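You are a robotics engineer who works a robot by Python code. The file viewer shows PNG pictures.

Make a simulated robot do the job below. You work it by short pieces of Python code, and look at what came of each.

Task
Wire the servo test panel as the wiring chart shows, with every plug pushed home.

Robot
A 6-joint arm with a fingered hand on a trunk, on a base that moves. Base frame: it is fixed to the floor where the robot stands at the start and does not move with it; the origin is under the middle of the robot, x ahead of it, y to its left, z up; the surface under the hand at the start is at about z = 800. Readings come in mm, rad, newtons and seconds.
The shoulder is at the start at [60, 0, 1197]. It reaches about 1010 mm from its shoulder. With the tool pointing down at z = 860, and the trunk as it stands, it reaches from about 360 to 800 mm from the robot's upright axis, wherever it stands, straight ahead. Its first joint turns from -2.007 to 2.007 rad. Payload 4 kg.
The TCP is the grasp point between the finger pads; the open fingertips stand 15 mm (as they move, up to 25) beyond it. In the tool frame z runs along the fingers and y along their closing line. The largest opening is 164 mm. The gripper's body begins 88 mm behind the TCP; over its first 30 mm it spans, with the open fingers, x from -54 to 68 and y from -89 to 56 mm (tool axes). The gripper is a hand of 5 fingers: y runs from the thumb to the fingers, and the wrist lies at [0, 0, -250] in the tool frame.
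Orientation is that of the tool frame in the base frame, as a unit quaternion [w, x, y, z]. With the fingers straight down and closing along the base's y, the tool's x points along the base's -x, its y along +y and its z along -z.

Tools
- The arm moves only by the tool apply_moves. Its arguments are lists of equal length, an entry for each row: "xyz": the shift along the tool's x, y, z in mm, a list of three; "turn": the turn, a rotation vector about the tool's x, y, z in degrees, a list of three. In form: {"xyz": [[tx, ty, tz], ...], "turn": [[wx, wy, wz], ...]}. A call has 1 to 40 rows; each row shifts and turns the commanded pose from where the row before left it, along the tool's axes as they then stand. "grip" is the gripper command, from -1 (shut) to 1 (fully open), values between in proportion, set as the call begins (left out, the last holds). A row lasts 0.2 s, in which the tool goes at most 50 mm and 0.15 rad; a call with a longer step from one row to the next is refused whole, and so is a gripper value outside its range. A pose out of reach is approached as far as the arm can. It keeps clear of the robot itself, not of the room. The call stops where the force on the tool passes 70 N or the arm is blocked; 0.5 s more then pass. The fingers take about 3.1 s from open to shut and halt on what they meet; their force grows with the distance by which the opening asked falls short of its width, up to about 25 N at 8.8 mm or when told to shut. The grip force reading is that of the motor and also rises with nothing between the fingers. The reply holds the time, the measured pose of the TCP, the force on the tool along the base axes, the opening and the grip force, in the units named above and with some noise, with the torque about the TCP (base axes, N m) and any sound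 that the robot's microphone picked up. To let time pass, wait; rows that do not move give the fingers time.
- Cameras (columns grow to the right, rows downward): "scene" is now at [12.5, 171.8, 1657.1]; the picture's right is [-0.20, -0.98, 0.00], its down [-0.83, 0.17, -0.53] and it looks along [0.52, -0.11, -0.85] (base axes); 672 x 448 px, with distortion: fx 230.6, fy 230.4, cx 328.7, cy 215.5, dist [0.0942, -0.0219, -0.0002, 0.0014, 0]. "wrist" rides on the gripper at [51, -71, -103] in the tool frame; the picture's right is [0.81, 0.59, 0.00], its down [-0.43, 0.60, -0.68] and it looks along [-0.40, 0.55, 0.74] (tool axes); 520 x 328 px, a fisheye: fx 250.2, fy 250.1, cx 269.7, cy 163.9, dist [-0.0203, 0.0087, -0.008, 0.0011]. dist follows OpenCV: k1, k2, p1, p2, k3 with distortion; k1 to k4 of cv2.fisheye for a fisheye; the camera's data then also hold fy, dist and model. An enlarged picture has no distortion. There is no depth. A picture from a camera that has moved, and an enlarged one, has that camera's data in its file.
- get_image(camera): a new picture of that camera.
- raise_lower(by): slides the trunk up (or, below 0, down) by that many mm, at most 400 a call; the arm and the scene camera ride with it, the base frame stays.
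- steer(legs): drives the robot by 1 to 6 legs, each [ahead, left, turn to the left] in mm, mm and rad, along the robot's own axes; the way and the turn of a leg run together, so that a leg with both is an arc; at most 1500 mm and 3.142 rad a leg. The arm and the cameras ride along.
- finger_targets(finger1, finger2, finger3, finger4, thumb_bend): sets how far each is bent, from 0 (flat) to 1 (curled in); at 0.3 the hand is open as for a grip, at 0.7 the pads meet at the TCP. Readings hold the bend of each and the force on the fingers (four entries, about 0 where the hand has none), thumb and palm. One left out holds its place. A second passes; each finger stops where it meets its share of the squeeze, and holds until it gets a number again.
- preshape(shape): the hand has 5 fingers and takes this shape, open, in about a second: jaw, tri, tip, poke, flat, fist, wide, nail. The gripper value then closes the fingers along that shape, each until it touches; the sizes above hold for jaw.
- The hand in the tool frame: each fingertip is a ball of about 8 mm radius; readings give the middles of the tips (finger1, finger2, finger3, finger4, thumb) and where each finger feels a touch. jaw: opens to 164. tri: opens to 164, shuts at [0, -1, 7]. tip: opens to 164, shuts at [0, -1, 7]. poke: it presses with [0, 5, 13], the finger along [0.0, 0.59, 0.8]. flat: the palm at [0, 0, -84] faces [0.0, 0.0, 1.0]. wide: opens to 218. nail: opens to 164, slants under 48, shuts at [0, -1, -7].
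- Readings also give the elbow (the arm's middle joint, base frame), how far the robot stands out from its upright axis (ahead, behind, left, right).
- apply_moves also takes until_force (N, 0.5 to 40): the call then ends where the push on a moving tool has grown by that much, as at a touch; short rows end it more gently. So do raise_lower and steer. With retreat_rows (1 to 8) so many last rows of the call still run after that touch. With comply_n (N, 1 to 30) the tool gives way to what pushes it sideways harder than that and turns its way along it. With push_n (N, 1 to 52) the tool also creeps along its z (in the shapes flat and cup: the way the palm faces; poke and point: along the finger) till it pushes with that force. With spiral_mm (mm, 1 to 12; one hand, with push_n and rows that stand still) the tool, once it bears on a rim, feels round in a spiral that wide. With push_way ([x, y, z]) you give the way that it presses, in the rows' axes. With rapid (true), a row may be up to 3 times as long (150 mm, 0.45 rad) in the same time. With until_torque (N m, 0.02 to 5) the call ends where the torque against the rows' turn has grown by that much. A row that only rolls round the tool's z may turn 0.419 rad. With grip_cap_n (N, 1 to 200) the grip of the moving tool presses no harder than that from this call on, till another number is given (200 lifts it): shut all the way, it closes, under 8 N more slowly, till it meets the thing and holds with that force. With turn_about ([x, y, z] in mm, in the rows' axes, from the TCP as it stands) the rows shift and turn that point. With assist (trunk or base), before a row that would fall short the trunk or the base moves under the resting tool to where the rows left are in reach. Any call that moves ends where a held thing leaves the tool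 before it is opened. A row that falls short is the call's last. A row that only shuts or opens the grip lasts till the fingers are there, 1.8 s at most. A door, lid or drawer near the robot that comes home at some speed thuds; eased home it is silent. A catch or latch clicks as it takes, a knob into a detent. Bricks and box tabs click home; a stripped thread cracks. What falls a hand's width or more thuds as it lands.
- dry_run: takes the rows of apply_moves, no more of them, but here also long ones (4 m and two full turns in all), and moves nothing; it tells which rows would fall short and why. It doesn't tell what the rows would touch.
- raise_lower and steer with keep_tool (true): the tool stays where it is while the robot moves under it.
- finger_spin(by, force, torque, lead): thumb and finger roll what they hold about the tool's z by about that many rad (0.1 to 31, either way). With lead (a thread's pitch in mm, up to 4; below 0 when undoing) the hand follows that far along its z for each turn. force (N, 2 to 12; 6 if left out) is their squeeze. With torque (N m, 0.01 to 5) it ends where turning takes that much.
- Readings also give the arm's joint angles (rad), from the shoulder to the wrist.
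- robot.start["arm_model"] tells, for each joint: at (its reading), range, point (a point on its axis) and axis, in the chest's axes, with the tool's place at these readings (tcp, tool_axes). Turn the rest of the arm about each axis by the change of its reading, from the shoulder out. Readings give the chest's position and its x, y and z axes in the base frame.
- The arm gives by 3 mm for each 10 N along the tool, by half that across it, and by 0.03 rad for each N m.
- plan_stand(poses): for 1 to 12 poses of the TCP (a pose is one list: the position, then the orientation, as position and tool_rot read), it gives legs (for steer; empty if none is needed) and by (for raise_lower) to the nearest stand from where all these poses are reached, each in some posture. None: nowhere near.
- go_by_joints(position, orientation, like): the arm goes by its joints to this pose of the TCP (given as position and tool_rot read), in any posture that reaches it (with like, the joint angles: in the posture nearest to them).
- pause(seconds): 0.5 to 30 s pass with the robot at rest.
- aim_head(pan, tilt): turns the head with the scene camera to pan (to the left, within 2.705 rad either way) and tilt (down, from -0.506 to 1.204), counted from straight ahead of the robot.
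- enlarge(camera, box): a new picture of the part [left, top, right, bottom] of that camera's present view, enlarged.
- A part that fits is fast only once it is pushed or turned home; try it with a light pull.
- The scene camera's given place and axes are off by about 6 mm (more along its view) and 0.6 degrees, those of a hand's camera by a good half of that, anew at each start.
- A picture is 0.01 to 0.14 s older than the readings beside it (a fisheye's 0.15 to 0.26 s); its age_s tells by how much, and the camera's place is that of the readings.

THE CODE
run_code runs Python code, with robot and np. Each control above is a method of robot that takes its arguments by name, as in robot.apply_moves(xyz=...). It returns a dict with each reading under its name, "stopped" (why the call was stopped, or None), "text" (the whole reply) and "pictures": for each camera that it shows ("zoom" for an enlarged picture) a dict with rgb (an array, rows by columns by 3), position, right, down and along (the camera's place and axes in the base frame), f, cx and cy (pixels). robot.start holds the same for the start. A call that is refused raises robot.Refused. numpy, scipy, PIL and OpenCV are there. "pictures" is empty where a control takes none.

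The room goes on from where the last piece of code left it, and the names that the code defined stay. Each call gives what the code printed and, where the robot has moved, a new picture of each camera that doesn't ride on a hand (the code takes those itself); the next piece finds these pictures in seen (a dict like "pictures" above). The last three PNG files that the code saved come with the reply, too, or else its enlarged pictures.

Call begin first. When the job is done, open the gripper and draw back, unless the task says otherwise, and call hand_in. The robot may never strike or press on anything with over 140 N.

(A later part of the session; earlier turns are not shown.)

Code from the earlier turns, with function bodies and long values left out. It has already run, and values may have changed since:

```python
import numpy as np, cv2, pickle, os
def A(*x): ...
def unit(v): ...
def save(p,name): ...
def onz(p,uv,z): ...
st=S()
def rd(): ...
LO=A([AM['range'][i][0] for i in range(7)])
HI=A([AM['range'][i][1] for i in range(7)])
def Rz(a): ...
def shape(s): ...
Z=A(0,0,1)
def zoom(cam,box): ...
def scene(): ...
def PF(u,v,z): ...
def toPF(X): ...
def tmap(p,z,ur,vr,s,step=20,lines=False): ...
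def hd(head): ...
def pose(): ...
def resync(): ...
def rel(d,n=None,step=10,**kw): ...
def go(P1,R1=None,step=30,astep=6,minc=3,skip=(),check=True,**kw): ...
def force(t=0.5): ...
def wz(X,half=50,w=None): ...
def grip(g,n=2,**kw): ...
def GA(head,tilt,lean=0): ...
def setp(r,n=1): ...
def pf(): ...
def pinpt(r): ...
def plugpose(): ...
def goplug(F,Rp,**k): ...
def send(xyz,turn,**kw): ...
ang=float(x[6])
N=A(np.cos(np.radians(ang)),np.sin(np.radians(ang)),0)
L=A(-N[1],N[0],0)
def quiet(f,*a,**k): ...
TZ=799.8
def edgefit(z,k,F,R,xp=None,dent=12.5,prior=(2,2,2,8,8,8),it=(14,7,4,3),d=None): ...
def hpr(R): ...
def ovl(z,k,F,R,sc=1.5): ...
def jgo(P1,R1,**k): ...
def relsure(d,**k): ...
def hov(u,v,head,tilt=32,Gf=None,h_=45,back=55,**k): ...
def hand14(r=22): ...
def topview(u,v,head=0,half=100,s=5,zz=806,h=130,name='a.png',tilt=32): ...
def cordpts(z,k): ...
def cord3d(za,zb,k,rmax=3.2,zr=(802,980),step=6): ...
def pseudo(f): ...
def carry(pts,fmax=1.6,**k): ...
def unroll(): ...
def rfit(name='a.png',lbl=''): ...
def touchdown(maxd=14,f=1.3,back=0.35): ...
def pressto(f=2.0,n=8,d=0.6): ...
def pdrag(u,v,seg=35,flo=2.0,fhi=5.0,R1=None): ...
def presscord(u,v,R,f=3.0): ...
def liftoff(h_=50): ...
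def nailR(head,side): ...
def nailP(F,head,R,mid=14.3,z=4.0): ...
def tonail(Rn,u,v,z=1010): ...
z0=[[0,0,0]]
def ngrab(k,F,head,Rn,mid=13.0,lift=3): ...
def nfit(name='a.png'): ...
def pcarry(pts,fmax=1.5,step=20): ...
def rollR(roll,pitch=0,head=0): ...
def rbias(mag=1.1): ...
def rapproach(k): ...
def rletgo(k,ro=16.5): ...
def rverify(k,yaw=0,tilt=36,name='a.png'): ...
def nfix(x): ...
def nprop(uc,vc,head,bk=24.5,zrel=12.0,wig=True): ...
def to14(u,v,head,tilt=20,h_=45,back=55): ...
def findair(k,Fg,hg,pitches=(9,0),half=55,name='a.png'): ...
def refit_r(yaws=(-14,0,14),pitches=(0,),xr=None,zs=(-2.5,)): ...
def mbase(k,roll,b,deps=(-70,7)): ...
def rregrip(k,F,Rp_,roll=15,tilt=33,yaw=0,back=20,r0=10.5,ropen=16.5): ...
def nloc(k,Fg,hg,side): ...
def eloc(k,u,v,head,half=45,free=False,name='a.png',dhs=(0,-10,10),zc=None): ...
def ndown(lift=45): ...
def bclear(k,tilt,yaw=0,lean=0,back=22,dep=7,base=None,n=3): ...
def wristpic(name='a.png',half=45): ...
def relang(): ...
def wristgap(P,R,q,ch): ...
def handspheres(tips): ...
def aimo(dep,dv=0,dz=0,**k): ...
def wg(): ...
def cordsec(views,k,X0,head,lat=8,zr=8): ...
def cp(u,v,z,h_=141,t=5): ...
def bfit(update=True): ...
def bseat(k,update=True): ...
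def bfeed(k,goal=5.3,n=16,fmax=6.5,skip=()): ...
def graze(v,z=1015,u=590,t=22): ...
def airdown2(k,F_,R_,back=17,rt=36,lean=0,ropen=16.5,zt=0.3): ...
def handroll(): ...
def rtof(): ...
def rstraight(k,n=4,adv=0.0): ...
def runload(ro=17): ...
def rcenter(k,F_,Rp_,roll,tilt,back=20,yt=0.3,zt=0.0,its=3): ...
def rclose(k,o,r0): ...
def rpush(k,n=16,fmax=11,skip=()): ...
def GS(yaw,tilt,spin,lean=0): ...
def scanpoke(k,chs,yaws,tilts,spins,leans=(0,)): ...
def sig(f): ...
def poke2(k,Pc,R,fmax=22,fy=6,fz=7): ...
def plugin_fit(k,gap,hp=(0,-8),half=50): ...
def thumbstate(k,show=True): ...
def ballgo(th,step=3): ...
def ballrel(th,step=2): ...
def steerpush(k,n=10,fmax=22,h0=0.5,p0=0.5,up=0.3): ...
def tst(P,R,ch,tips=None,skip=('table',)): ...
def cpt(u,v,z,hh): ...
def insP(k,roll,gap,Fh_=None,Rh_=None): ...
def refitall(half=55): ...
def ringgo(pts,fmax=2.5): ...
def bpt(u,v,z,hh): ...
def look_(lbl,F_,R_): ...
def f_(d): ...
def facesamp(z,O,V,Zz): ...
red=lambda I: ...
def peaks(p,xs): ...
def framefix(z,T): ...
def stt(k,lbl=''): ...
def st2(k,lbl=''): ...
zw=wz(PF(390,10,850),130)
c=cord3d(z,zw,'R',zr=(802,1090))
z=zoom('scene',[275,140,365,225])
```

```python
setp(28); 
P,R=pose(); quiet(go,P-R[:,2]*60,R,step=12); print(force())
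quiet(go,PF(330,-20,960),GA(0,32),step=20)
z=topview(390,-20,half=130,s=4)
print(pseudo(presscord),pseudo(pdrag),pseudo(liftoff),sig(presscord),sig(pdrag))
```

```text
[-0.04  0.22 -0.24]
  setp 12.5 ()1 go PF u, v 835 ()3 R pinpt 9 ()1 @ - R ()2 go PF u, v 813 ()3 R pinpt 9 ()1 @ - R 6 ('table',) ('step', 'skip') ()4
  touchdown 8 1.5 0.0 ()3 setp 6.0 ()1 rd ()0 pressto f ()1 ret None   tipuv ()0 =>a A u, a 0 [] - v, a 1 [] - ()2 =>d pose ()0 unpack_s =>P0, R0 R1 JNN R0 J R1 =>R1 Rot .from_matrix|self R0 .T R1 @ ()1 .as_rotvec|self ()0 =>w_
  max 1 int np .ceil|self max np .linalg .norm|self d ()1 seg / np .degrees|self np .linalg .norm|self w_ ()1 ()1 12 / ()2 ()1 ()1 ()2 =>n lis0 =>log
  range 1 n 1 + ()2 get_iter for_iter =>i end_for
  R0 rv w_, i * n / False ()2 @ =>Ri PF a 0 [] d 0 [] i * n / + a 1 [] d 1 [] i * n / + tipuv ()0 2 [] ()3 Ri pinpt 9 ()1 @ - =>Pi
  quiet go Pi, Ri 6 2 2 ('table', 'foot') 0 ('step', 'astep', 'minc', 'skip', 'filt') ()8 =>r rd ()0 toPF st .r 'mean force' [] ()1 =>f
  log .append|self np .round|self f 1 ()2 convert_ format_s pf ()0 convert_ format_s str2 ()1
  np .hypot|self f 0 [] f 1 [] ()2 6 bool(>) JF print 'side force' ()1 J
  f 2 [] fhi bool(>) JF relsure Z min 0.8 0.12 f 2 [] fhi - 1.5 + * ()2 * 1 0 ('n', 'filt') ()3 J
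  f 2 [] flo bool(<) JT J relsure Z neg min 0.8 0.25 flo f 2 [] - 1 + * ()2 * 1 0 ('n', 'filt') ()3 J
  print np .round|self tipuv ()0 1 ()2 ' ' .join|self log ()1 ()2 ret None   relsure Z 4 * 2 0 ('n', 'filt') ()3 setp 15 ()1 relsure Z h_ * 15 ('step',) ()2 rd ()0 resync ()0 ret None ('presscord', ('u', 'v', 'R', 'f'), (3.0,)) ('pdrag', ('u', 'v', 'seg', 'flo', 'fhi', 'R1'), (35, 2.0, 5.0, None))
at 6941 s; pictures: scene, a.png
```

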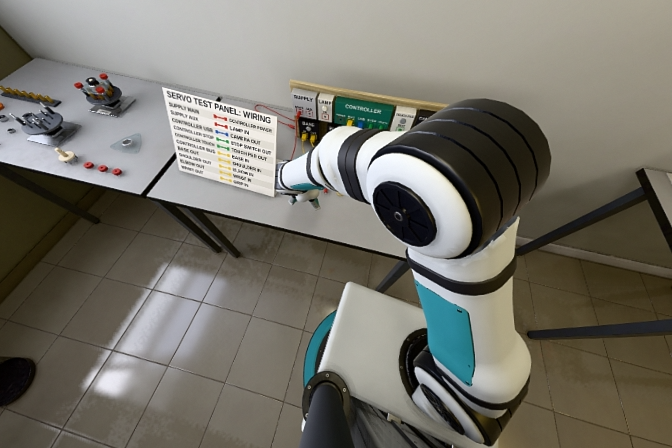

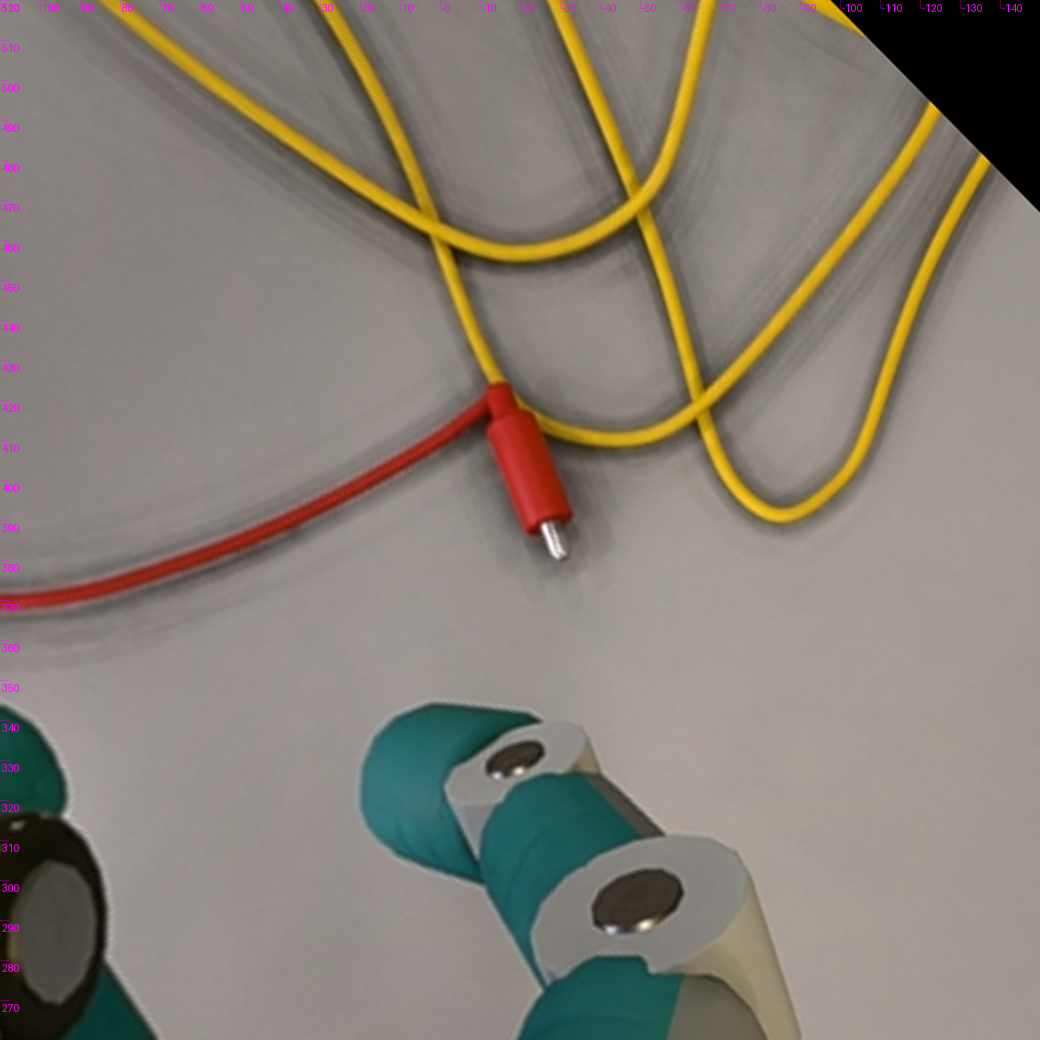

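```python
print(LO,HI)
for ch_ in [(-136,-396,1130),(-136,-396,1230),(-134,-304,1230),(-134,-50,1230)]:
  for side in (-1,1):
    o=[]
    for F_,h_ in [((391,-26,806),-157),((350,-40,830),-120),((340,-60,830),-90),((360,-80,830),-45),((411,-90,812),0)]:
        Rn=nailR(h_,side); r_=tst(nailP(PF(*F_),h_,Rn),Rn,ch_); o.append((r_[0],r_[1][2],r_[2][0]))
    print(ch_,side,o)
print(pseudo(hov)); print(pseudo(findair)); print(pseudo(airdown2)); print(pseudo(rclose)); print(pseudo(rcenter)); print(pseudo(rfit))
```

```text
[-1.95 -0.31  0.    0.03 -2.86 -1.41 -3.  ] [1.95 2.71 0.   2.57 2.86 1.41 3.  ]
(-136, -396, 1130) -1 [(0.58, -1.4, 103.5), (0.68, -2.0, 112.6), (0.5, -2.5, 149.5), (0.05, 2.9, 148.7), (0.69, 2.1, 136.7)]
(-136, -396, 1130) 1 [(0.59, 1.8, 84.5), (0.68, 1.2, 100.6), (0.73, 0.6, 149.9), (0.74, -0.2, 148.3), (0.68, -1.0, 140.3)]
(-136, -396, 1230) -1 [(0.69, -1.4, 103.5), (0.8, -2.0, 112.6), (0.5, -2.5, 149.5), (0.05, 2.9, 148.7), (0.81, 2.1, 136.7)]
(-136, -396, 1230) 1 [(0.69, 1.8, 84.5), (0.8, 1.2, 100.6), (0.85, 0.6, 149.9), (0.86, -0.2, 148.3), (0.8, -1.0, 140.3)]
(-134, -304, 1230) -1 [(0.83, -1.5, 103.5), (0.88, -2.1, 112.6), (0.37, -2.6, 149.5), (0.19, 2.8, 148.7), (0.91, 2.0, 136.7)]
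(-134, -304, 1230) 1 [(0.84, 1.7, 84.5), (0.88, 1.0, 100.6), (0.8, 0.5, 149.9), (0.79, -0.3, 148.3), (0.91, -1.2, 140.3)]
(-134, -50, 1230) -1 [(0.7, -1.9, 103.5), (0.41, -2.6, 112.6), (-0.12, 3.1, 149.5), (0.52, 2.3, 148.7), (0.68, 1.5, 136.7)]
(-134, -50, 1230) 1 [(0.71, 1.2, 84.5), (0.56, 0.5, 100.6), (0.5, -0.0, 149.9), (0.53, -0.9, 148.3), (0.68, -1.7, 140.3)]
  Gf copy to_bool JT GA head, tilt ()2 =>R PF u, v TZ 10 + h_ + ()3 hd head ()1 back * - R pinpt 15 ()1 @ - =>P pose ()0 unpack_s =>P0, R0
  np .linalg .norm|self P, P0 - ()1 120 bool(>) JF jgo P Z max 40 min 120 P0 2 [] P 2 [] - ()2 ()2 * + R tup2 map0 k dict_mer ()1
  jgo P, R tup2 map0 k dict_mer ()1 rd ()0 ret None
  wz A Fg ()1 hd hg ()1 13 * - half ()2 =>z onz z gblob z, k ()2 TZ 8 + ()3 =>X None =>best
  (0, -15, 15, -35, 35) get_iter for_iter =>dh end_for
  pitches get_iter for_iter =>pt end_for
  Rz ang hg + dh + ()1 Ry pt ()1 @ =>Rp edgefit z, k X, Rp None None sli2 0 tup2 [] 14 * + Rp (5, 5, 3, 0.01, 10, 10) (24, 14, 7, 4, 3) ('prior', 'it') ()6 unpack_s =>F1, R1 =>inf
  inf 'n' [] 1000 inf 'rms' [] * - =>sc
  best JN sc, best 0 [] bool(>) JT J sc, F1 R1, inf tup4 =>best J
  best 3 [] 'n' [] 200 bool(>) JT J best 3 [] 'rms' [] 0.04 bool(<) JT J J
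  best unpack_s =>_ =>F1, R1 =>inf hpr R1 ()1 =>e Rz ang e 0 [] + ()1 Ry e 1 [] ()1 @ =>R1 save ovl z, k F1, R1 ()4 name ()2
  print 'air' np .round|self toPF F1 ()1 1 ()2 np .round|self e None 2 binary_s 1 ()2 inf 'n' [] round inf 'rms' [] 3 ()2 ()5 F1, R1 tup2 ret 
  hpr R_ ()1 =>e rv R_ None None sli2 0 tup2 [] lean * ()1 GA e 0 [] rt, e 1 [] - ()2 @ =>Rg, F_ R_ None None sli2 0 tup2 [] back * - =>G
  setp ropen ()1 G, Rg pinpt 13.0 ()1 @ - =>Pg
  go Pg Z 28 * + Rg ()2 quiet go Pg Z 7 * + Rg 4 False 2.5 ('step', 'check', 'until_force') ()6 rd ()0
  range 3 ()1 get_iter for_iter =>it end_for
  wz F_, R_ None None sli2 0 tup2 [] 14 * - 55 ()2 =>z edgefit z, k F_, R_ (3, 3, 3, 0.01, 5, 5) ('prior',) ()5 unpack_s =>F1, R1 =>inf pose ()0 unpack_s =>P =>R
  R1 Rx lean ()1 @ =>Rr Rr .T F1 P R pinpt 13.0 ()1 @ + - @ =>d
  print 'pre' np .round|self d 1 ()2 np .round|self hpr R1 ()1 None 2 binary_s 1 ()2 inf 'n' [] pf ()0 st .r 'mean force' [] ()6
  inf 'n' [] 80 bool(<) JT np .linalg .norm|self F1, F_ - ()1 7 bool(>) JF save ovl z, k F1, R1 ()4 'a.png' ()2 ret None
  F1, R1 =>R_, F_
  it 2 bool(==) JF J
  quiet rel Rr A d 0 [] back - d 1 [] 0.4 - d 2 [] zt - lis3 ()1 @ 1.0 1.5 ('step', 'until_force') ()4 rd ()0 J
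  save ovl z k F1 R1 ()4 'a.png' ()2 F1, R1 tup2 ret 
  setp r0 ()1 rd ()0 pose ()0 unpack_s =>P, R KIND k [] st =>k R .T o 1 [] @ st =>Rh R .T o 0 [] P - @ st =>Fh
  rseat k ()1 unpack_s =>gap, t =>e, f print 'closed gap %.1f' gap % np .round|self t 1 ()2 np .round|self e None 2 binary_s 1 ()2 np .round|self st .rel 1 ()2 np .round|self f 1 ()2 pf ()0 gripangle ()0 st .r 'fingertips' [] 0 [] st .r 'fingertips' [] 3 [] ()9
  save ovl st .z st .k lis2 plugpose ()0 list_ext ()6 ()0 'a.png' ()2 ret None
  range its 1 + ()1 get_iter for_iter =>it end_for
  wz F_, Rp_ None None sli2 0 tup2 [] 13 * - 55 ()2 =>z edgefit z KIND k [] F_, Rp_ (2, 2, 2, 0.01, 4, 4) ('prior',) ()5 unpack_s =>F1, R1 =>inf pose ()0 unpack_s =>P, R
  hpr R1 ()1 =>e Rz ang e 0 [] + ()1 Ry e 1 [] ()1 @ =>R1, F1 R1 =>Rp_, F_
  rv N roll * ()1 GA e 0 [] tilt ()2 @ =>Rg st .r 'fingertips' [] =>tp
  A tp 0 [] 0 [] tp 3 [] 0 [] + 2 / 0 0 lis3 ()1 0 * pinpt 13.0 ()1 + =>mid
  R1 None None sli2 0 tup2 [] =>a unit R None None sli2 0 tup2 [] neg a R None None sli2 0 tup2 [] neg a @ * - ()1 =>y np .stack|self a y np .cross|self a y ()2 lis3 1 ()2 =>Rr
  Rr .T F1, P R mid @ + - @ =>d
  print 'pre' np .round|self d 1 ()2 np .round|self e None 2 binary_s 1 ()2 'gap %.1f' st .T F1 - N @ % inf 'n' [] pf ()0 ()6
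  it, its bool(==) JT abs d 0 [] back - ()1 1.0 bool(<) JF abs d 1 [] yt - ()1 0.3 bool(<) JF abs d 2 [] zt - ()1 0.3 bool(<) JF it 0 bool(>) JF J
  P, R mid @ + Rr A d 0 [] back - d 1 [] yt - d 2 [] zt - lis3 ()1 @ + =>G
  quiet go G Rg mid @ - Rg 3 2 0 ('step', 'astep', 'minc') ()6 rd ()0 J
  save ovl z KIND k [] F1 R1 ()4 'b.png' ()2 F1, R1 tup2 ret 
  pose ()0 unpack_s =>P, R unroll ()0 P, R st .Fh @ + =>F0, R st .Rh @ =>R0 wz F0, R0 None None sli2 0 tup2 [] 8 * - 55 ()2 =>z, z st =>z
  edgefit z st .k F0, R0 (4, 4, 4, 0.01, 12, 12) ('prior',) ()5 unpack_s =>F_, R_ =>inf, inf st =>inf
  inf 'n' [] 45 bool(>=) JF inf 'rms' [] 0.08 bool(<) JF np .linalg .norm|self F_, F0 - ()1 8 bool(<) JF R .T F_, P - @ st =>Fh R .T R_ @ st =>Rh unroll ()0 R st .Rh @ =>R_ J
  print 'BAD FIT' inf 'n' [] ()2 F0, R0 =>R_, F_
  st .r 'fingertips' [] =>tp, P R A tp 0 [] ()1 A tp 3 [] ()1 + @ 2 / + =>pin, R_ .T F_, pin - @ st =>rel
  print lbl 'plug' np .round|self toPF F_ ()1 1 ()2 np .round|self hpr R_ ()1 None 2 binary_s 1 ()2 'rel' np .round|self st .rel 1 ()2 'n' inf 'n' [] pf ()0 'x' tp 0 [] 0 [] tp 3 [] 0 [] ()12
  name to_bool JF save ovl z st .k F_, R_ ()4 name ()2
  F_, R_ tup2 ret
at 6941 s; pictures: none, as the robot has not moved
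```

```python
R=GA(-68,0)
quiet(jgo,PF(399,24,900)-R@pinpt(9),R); rd()
z=wz(PF(400,20,803),60); X=onz(z,np.array(z['rgb'].shape[1::-1])/2,803)
pts,_=cordpts(z,'R'); C=np.array([toPF(onz(z,p,801.6)) for p in pts[::3]])
sel=C[np.abs(C[:,1]-24)<2]; print(sel.mean(0),len(sel))
save(tmap(z,802,(350,450),(-40,80),6,10),'a.png')
```

```text
[397.68  23.39 801.6 ] 3
at 6945 s; pictures: scene, a.png
```

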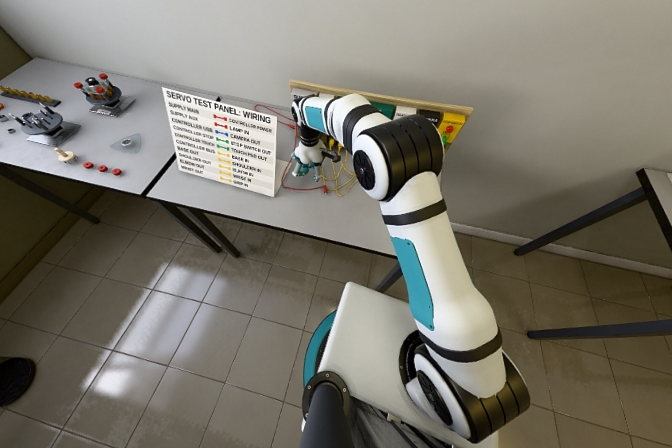

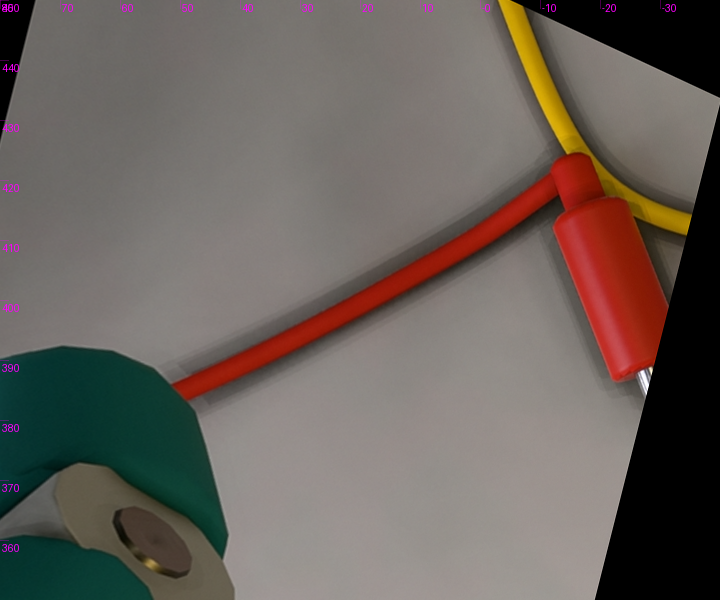

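```python
presscord(398,24,R)
pdrag(365,32); pdrag(335,25)
liftoff(60)
z=wz(PF(370,0,803),80)
save(tmap(z,804,(300,450),(-80,80),5,10),'a.png')
```

```text
press 4 [np.float64(7.0), np.float64(7.9)] [-0.42, -0.63, 3.6] (0.0, 3.5) [None, None, None, [-3.4, -2.9, 13.3], None]
[365.  32. 806.] [ 0.2 -0.5  3.2](0.0, 2.6) [ 0.3 -1.   3.4](2.2, 2.9)
[361.   33.3 805.7] [-0.1 -0.1  0.2](0.0, 0.1)
at 6965 s; pictures: scene, a.png
```

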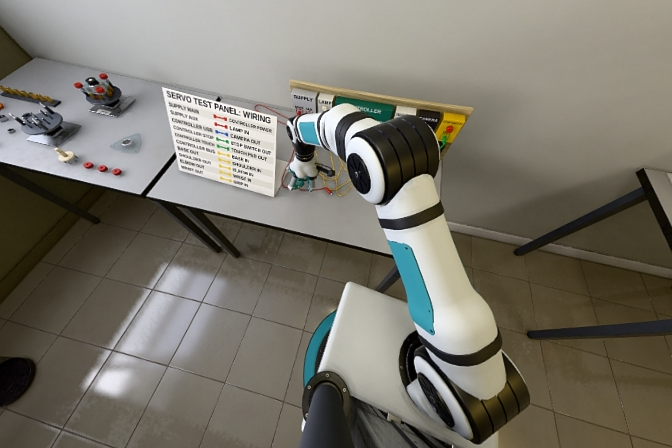

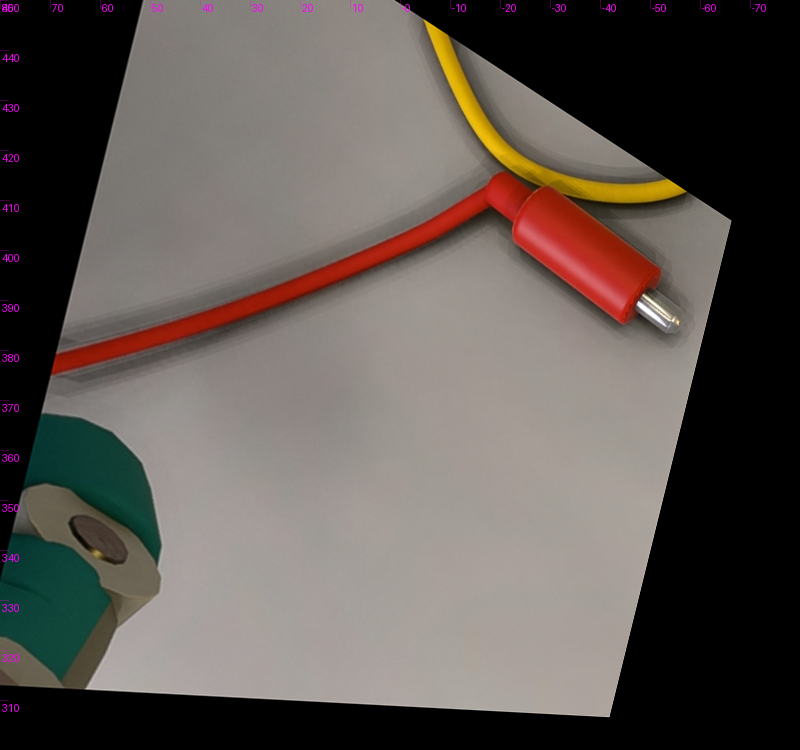

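```python
print(pseudo(touchdown)); print(pseudo(pressto)); print(pseudo(carry)); print(pseudo(goplug)); print(pseudo(plugpose)); print(pseudo(unroll))
R=GA(-123,0); setp(17)
G=PF(392,-46,806.5)
quiet(go,G+Z*50-R@pinpt(13),R,step=15); rd()
F1,R1=findair('R',PF(391,-48,806.5),-123,pitches=(0,))
print(st.r['joint angles'])
```

```text
swap
  quiet rel Z neg maxd * 0.8 f ('step', 'until_force') ()4 =>r relsure Z back * 1 0 ('n', 'filt') ()3 rd ()0
  tipsw ()0 0 4 3 sli3 [] get_iter t swap lis0 swap get_iter for_iter =>t round toPF t ()1 2 [] TZ - 1 ()2 list_app J end_for =>zs =>t swap =>t reraise
  zs ret 
  swap
  range n ()1 get_iter for_iter =>i end_for
  st .r 'mean force' [] 2 [] =>fz
  fz, f 0.8 * bool(>) JF J
  relsure Z neg d * 1 0 ('n', 'filt') ()3 rd ()0 J
  print 'press' i tipsw ()0 0 4 3 sli3 [] get_iter t swap lis0 swap get_iter for_iter =>t round toPF t ()1 2 [] TZ - 1 ()2 list_app J end_for swap =>t st .r 'mean force' [] pf ()0 st .r .get|self 'touch' ()1 ()6 ret None swap =>t reraise
  pts get_iter for_iter =>p end_for
  runway pway p lis1 ()1 tup1 12 4 ('step', 'astep') con2 k dict_mer ()1 rd ()0
  toPF st .r 'mean force' [] ()1 =>f print p 'F' np .round|self f 1 ()2 pf ()0 ()4
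  np .linalg .norm|self f ()1 fmax bool(>) JT min pf ()0 ()1 1.5 bool(<) JT J ret False
  ret True
  holdpose F, Rp st .Fh st .Rh ()4 unpack_s =>P, R go P, R tup2 map0 k dict_mer ()1 ret 
  pose ()0 unpack_s =>P, R P, R st .Fh @ + R st .Rh @ tup2 ret 
  pose ()0 unpack_s =>P, R R st .Rh @ =>Rp_ hpr Rp_ ()1 =>e, R .T Rz ang e 0 [] + ()1 Ry e 1 [] ()1 @ @ st =>Rh ret None
air [392.9 -49.6 804.9] [-126.4    2.3] 133 0.025
[-0.695, 0.798, 0.0, 1.484, 0.003, 0.853, -0.407]
at 6969 s; pictures: scene, a.png
```

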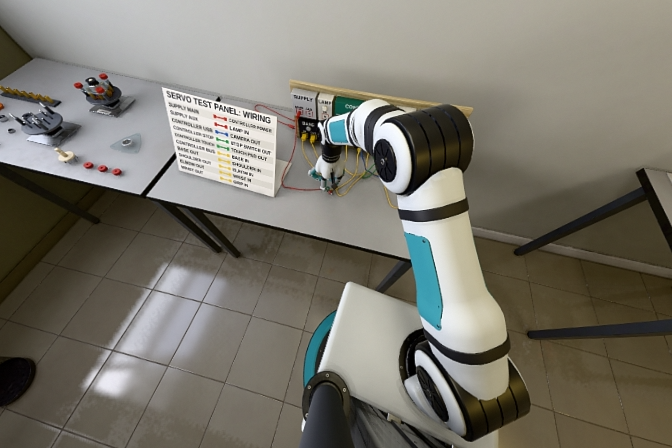

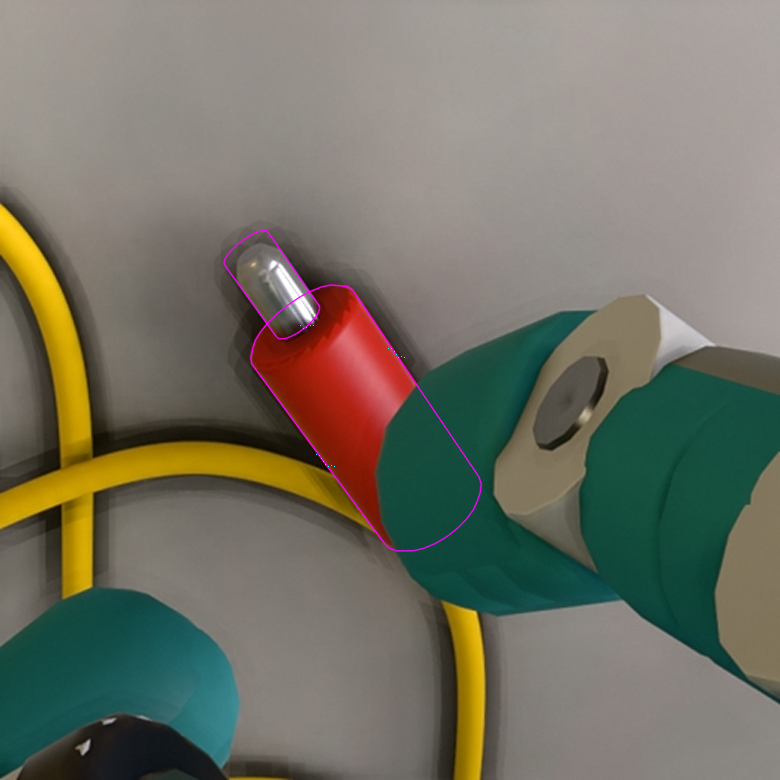

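```python
send(z0,z0,grip_cap_n=13)
F1=F1+unit(F1-pose()[0]-pose()[1]@A(51,-71,-103))*(-1.5); print(toPF(F1))
R=GA(-125.5,0); setp(16)
G=F1-hd(-125.5)*3.5; G[2]=TZ+8
quiet(go,G+Z*14-R@pinpt(13),R,step=8,skip=('table',))
quiet(go,G+Z*3-R@pinpt(13),R,step=3,check=False,until_force=2.5)
print(touchdown(6,1.5,0.4))
z=wz(F1-hd(-125)*10,55); Fa,Ra,inf=edgefit(z,'R',F1,R1,prior=(3,3,1,0.01,3,5)); P,R=pose()
print(toPF(Fa),hpr(Ra),inf['n'],Ra.T@(Fa-(P+R@pinpt(13))),force())
save(ovl(z,'R',Fa,Ra),'a.png')
```

```text
[392.19 -49.79 806.23]
[np.float64(8.7), np.float64(8.3)]
[391.58 -49.38 803.73] [-126.73    1.     -0.01] 187 [ 3.63  0.08 -4.14] [-0.38 -0.07  0.14]
at 6976 s; pictures: scene, a.png
```

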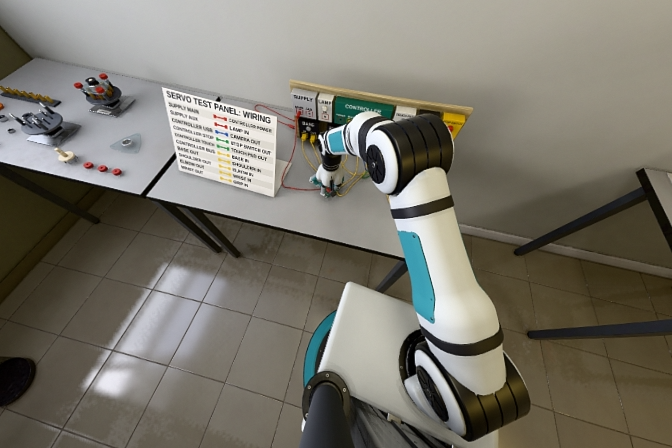

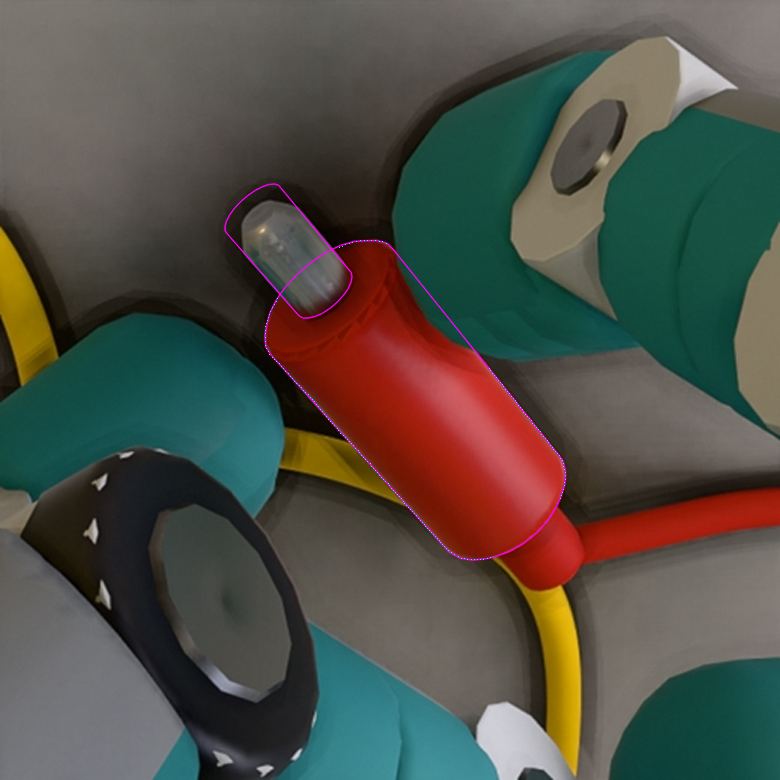

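```python
quiet(rel,-hd(-126)*2.0,n=2,filt=0)
setp(12.8); setp(11.0); rd()
P,R=pose(); st.k='R'; st.Fh=R.T@(Fa-P); st.Rh=R.T@Ra
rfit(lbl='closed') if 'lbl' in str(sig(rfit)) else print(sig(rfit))
print(st.r['fingertips'][0],st.r['fingertips'][3])
relsure(Z*6,step=3); rd()
rfit(lbl='lift'); print(st.r['fingertips'][0],st.r['fingertips'][3])
```

```text
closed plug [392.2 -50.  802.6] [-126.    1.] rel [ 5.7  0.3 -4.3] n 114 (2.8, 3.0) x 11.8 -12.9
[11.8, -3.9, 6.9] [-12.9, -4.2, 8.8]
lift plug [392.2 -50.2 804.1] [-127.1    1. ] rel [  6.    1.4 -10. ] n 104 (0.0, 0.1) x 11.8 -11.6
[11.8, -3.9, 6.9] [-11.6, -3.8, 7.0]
at 6982 s; pictures: scene, a.png
```

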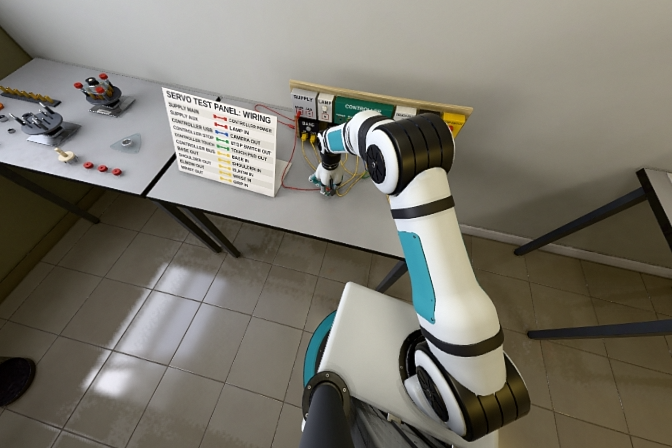

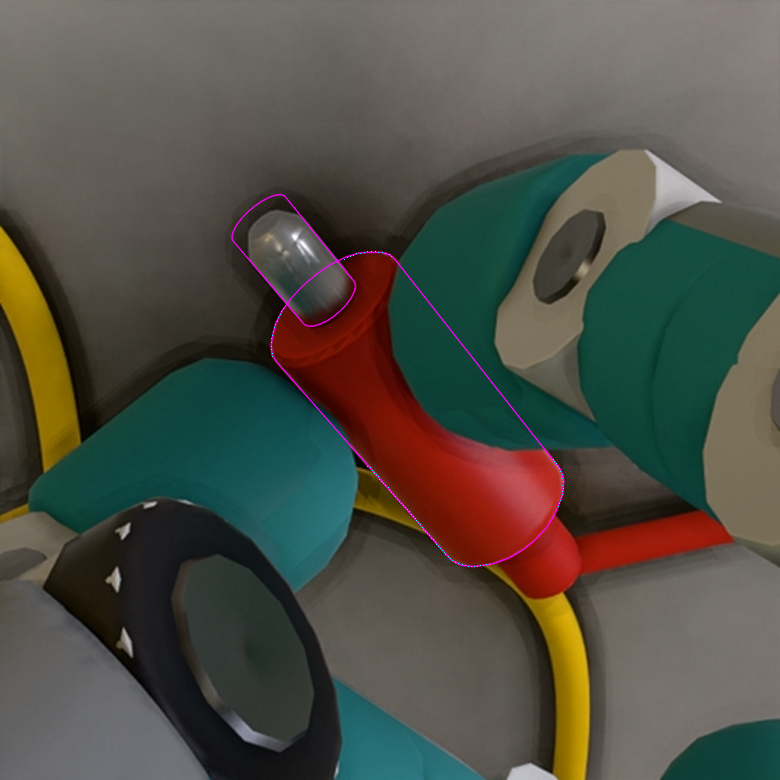

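```python
setp(16); rd()
print(touchdown(9,1.5,0.6))
setp(12.8); setp(11.5); rd(); print(pf(),st.r['fingertips'][0],st.r['fingertips'][3],force())
P0,R0=pose(); G0=P0+R0@pinpt(13)
for i,(du,dv,h_) in enumerate([(-10,0,-122),(-22,-2,-114),(-36,-4,-105)]):
    R=GA(h_,0); quiet(go,G0+N*du+L*dv-R@pinpt(13),R,step=3,astep=2,check=False,filt=0); rd(); print(pf(),st.r['mean force'])
setp(16); relsure(Z*60,step=12); rd(); resync()
z=wz(PF(365,-35,803),80)
save(tmap(z,806,(310,440),(-110,40),5,10),'a.png')
```

```text
[np.float64(9.1), np.float64(9.6)]
(2.4, 3.0) [12.3, -4.7, 7.0] [-11.7, -2.1, 6.8] [-0.35 -0.75  0.93]
(2.0, 1.9) [-0.05, 0.22, 0.64]
(2.1, 1.8) [-0.26, 0.54, 0.81]
(1.8, 1.3) [-0.09, 0.46, 2.47]
at 6999 s; pictures: scene, a.png
```

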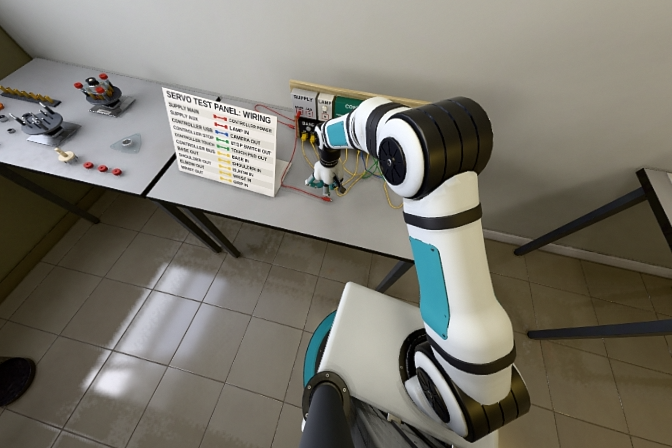

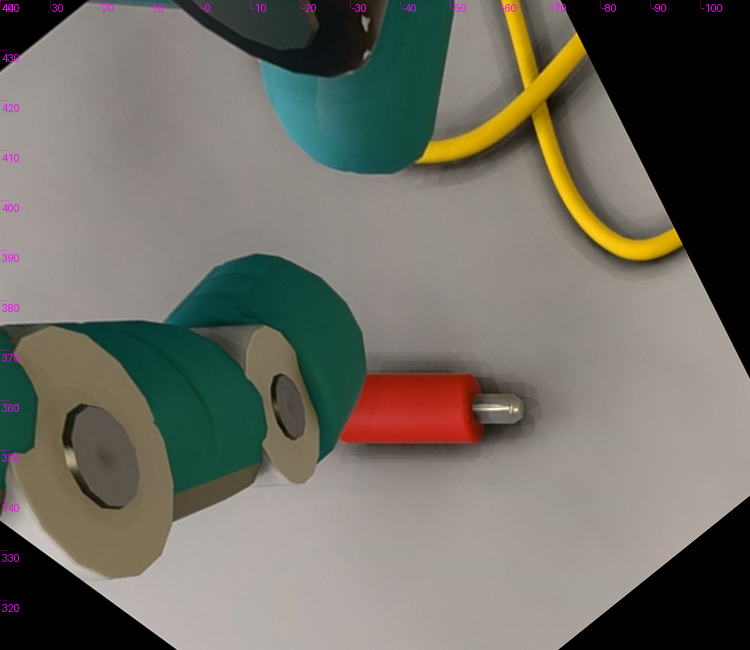

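```python
send(z0,z0,grip_cap_n=200)
Fg=PF(358.5,-55,806.3); hg=-90; Rn=nailR(hg,1)
quiet(jgo,nailP(Fg,hg,Rn)+Z*130,Rn); shape('nail'); grip(-0.72)
F1,h1,n_=nloc('R',Fg,hg,1)
```

```text
nloc [357.8 -54.4 806.3] [-90.2  -0.1] 263 0.018
at 7008 s; pictures: scene, b.png
```

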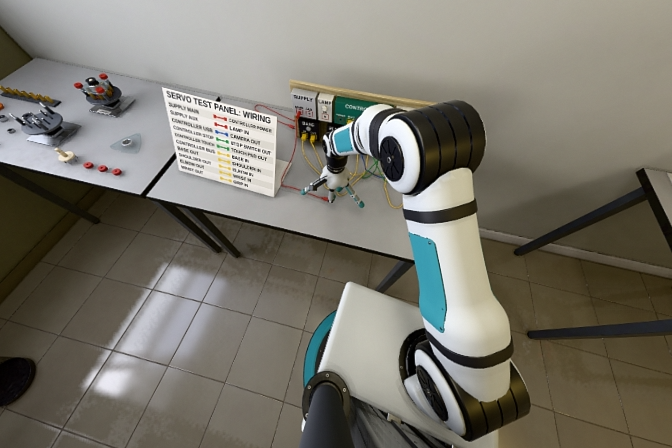

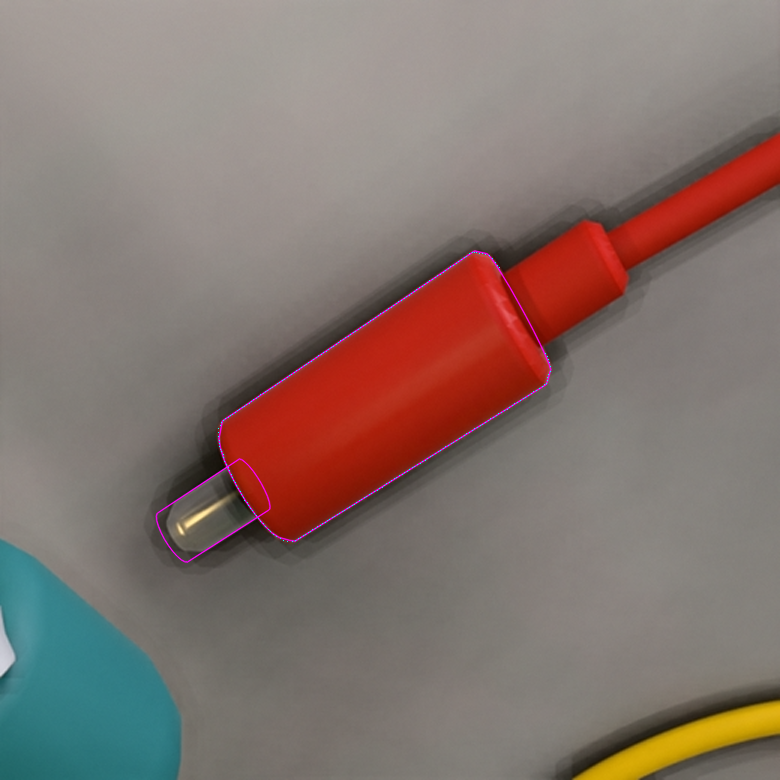

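```python
Rn=nailR(h1,1)
ok=ngrab('R',F1,h1,Rn,mid=11.5)
st.Rh=nailR(h1,1).T@Rz(ang+h1)
print(ok); nfit(name=None); st.Rh=nailR(h1,1).T@Rz(ang+h1)
if ok:
    ok=pcarry([(350,-85,832,-65),(362,-100,832,-30),(385,-92,835,0)])
    nfit(name=None); st.Rh=nailR(h1,1).T@Rz(ang+h1)
    z=wz(PF(395,-88,802),70); save(tmap(z,801.6,(340,450),(-140,-40),7,10),'a.png')
    z2=zoom('scene',[285,150,365,220]); save(z2['rgb'],'b.png')
```

```text
nail None [np.float64(11.3), np.float64(7.8), np.float64(8.7), np.float64(10.5), np.float64(8.6)] 13.7 [0.1, 1.9, 1.9, 0.0, 3.7, 0.1] [None, [6.9, 5.1, -8.0], [-8.4, 5.2, -8.2], None, [-0.4, -7.9, -8.2]]
True
nfit [-13.   -1.4  -6.7] [-90.9  -2.1] 91 0.029
(350, -85, 832, -65)  [-0.1  0.2 -0.2] [2.3, 1.9, 4.1] [0.7 0.2]
(362, -100, 832, -30)  [ 0.2 -0.  -0. ] [2.6, 1.8, 4.1] [ 0.7 -0.5]
(385, -92, 835, 0)  [-0.1  0.1 -0.3] [2.1, 1.8, 3.8] [ 0.7 -1. ]
nfit [-13.   -1.6  -6.7] [-0.6 -0.8] 105 0.036
at 7022 s; pictures: scene, a.png, b.png
```

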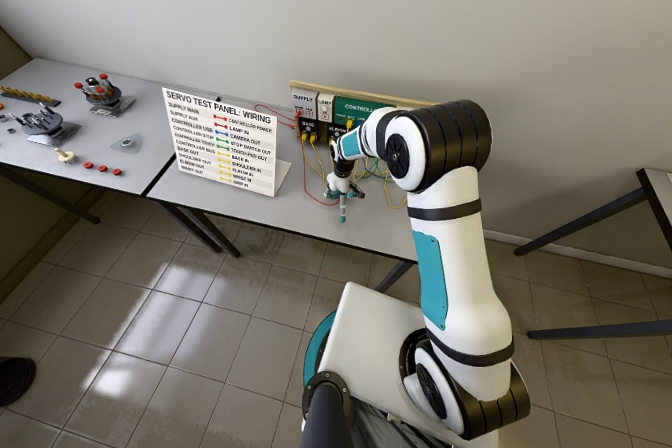

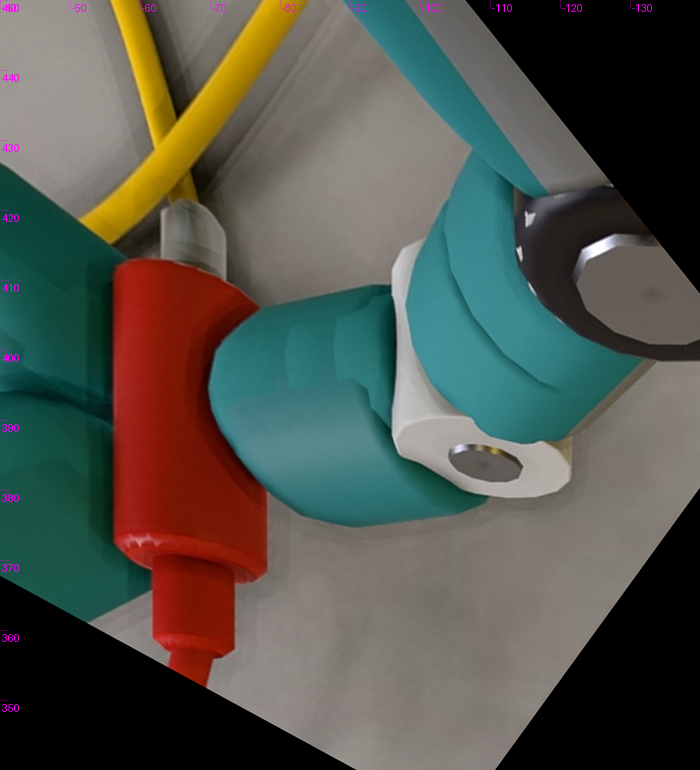

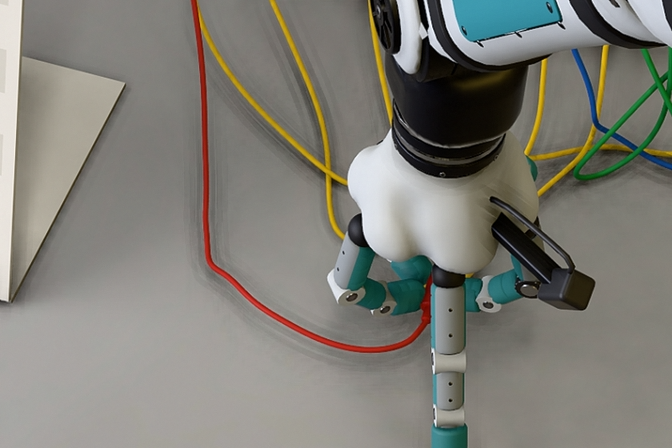

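```python
pcarry([(375,-45,838,0)])
z=wz(PF(398,-88,802),55); save(tmap(z,801.6,(360,440),(-130,-50),8,10),'a.png')
pts,_=cordpts(z,'Y'); C=np.array([toPF(onz(z,p,801.6)) for p in pts])
sel=C[(C[:,1]<-65)&(C[:,1]>-110)&(C[:,0]<402)]; pp=np.polyfit(sel[:,1],sel[:,0],2); vt=-pp[1]/2/pp[0]; print(vt,np.polyval(pp,vt),pp[0])
```

```text
(375, -45, 838, 0)  [ 0.2 -0.1 -0.2] [2.1, 1.9, 3.7] [ 0.8 -0.9]
-104.40047223732141 400.2687664634759 1.782531705020145
at 7024 s; pictures: scene, a.png
```

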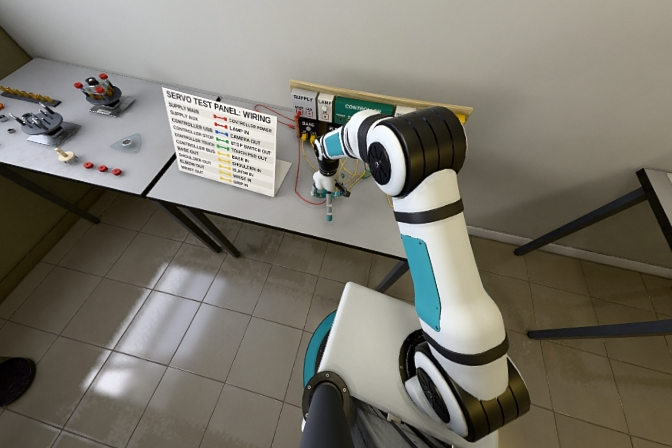

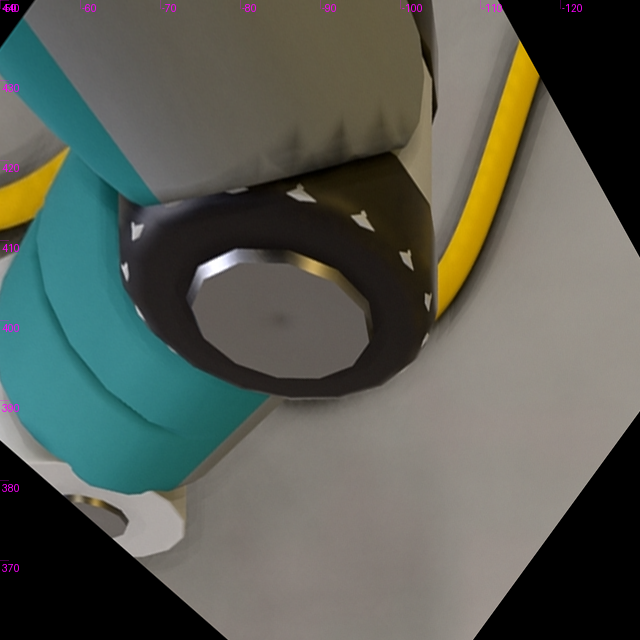

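```python
pcarry([(342,-112,836,0)])
z=wz(PF(398,-88,802),55); save(tmap(z,801.6,(360,440),(-130,-50),8,10),'a.png')
pts,_=cordpts(z,'Y'); C=np.array([toPF(onz(z,p,801.6)) for p in pts])
sel=C[(C[:,1]<-65)&(C[:,1]>-110)&(C[:,0]<400)]; pp=np.polyfit(sel[:,1],sel[:,0],2); vt=-pp[1]/2/pp[0]; print(vt,np.polyval(pp,vt),pp[0])
```

```text
(342, -112, 836, 0)  [-0.3  0.5 -0.2] [2.0, 2.0, 4.1] [ 0.6 -1. ]
-86.64828655732852 394.95907817613784 0.04244726857201504
at 7026 s; pictures: scene, a.png
```

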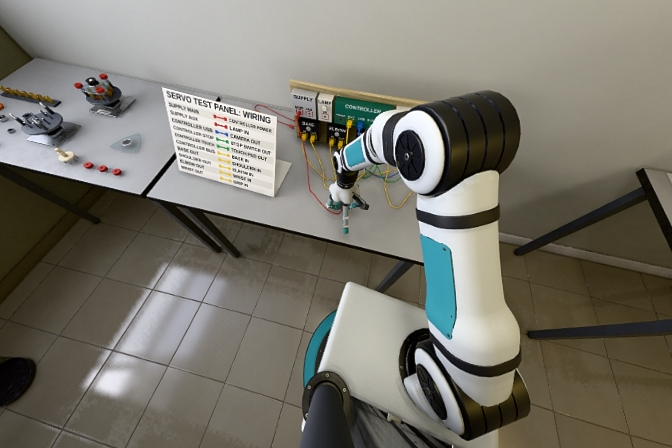

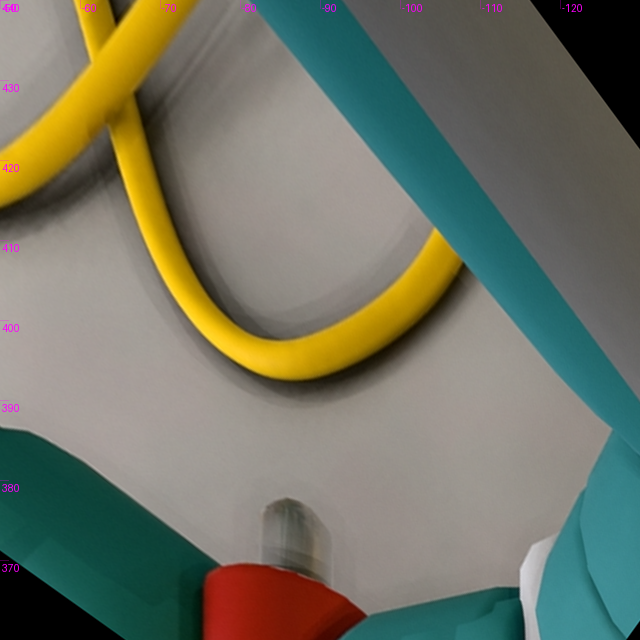

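```python
pcarry([(390,-92,836,0)])
F0=nprop(395,-87,0,bk=21,zrel=12.3,wig=False)
quiet(rel,Z*70-N*30,step=20)
hand14(17)
hov(417,-87,0,tilt=26)
F1,R1=findair('R',PF(416,-87,807),0,pitches=(10,0))
```

```text
(390, -92, 836, 0)  [ 0.4  0.4 -0.1] [2.0, 2.0, 4.0] [ 0.7 -1. ]
None [415.9 -86.8 812.4] [-0.99, 0.47, 3.39] [0.2, 2.2, 2.1, 0.0, 3.7, 0.1]
air [415.  -96.7 805.6] [-42.1   6.9] 227 0.035
at 7050 s; pictures: scene, a.png
```

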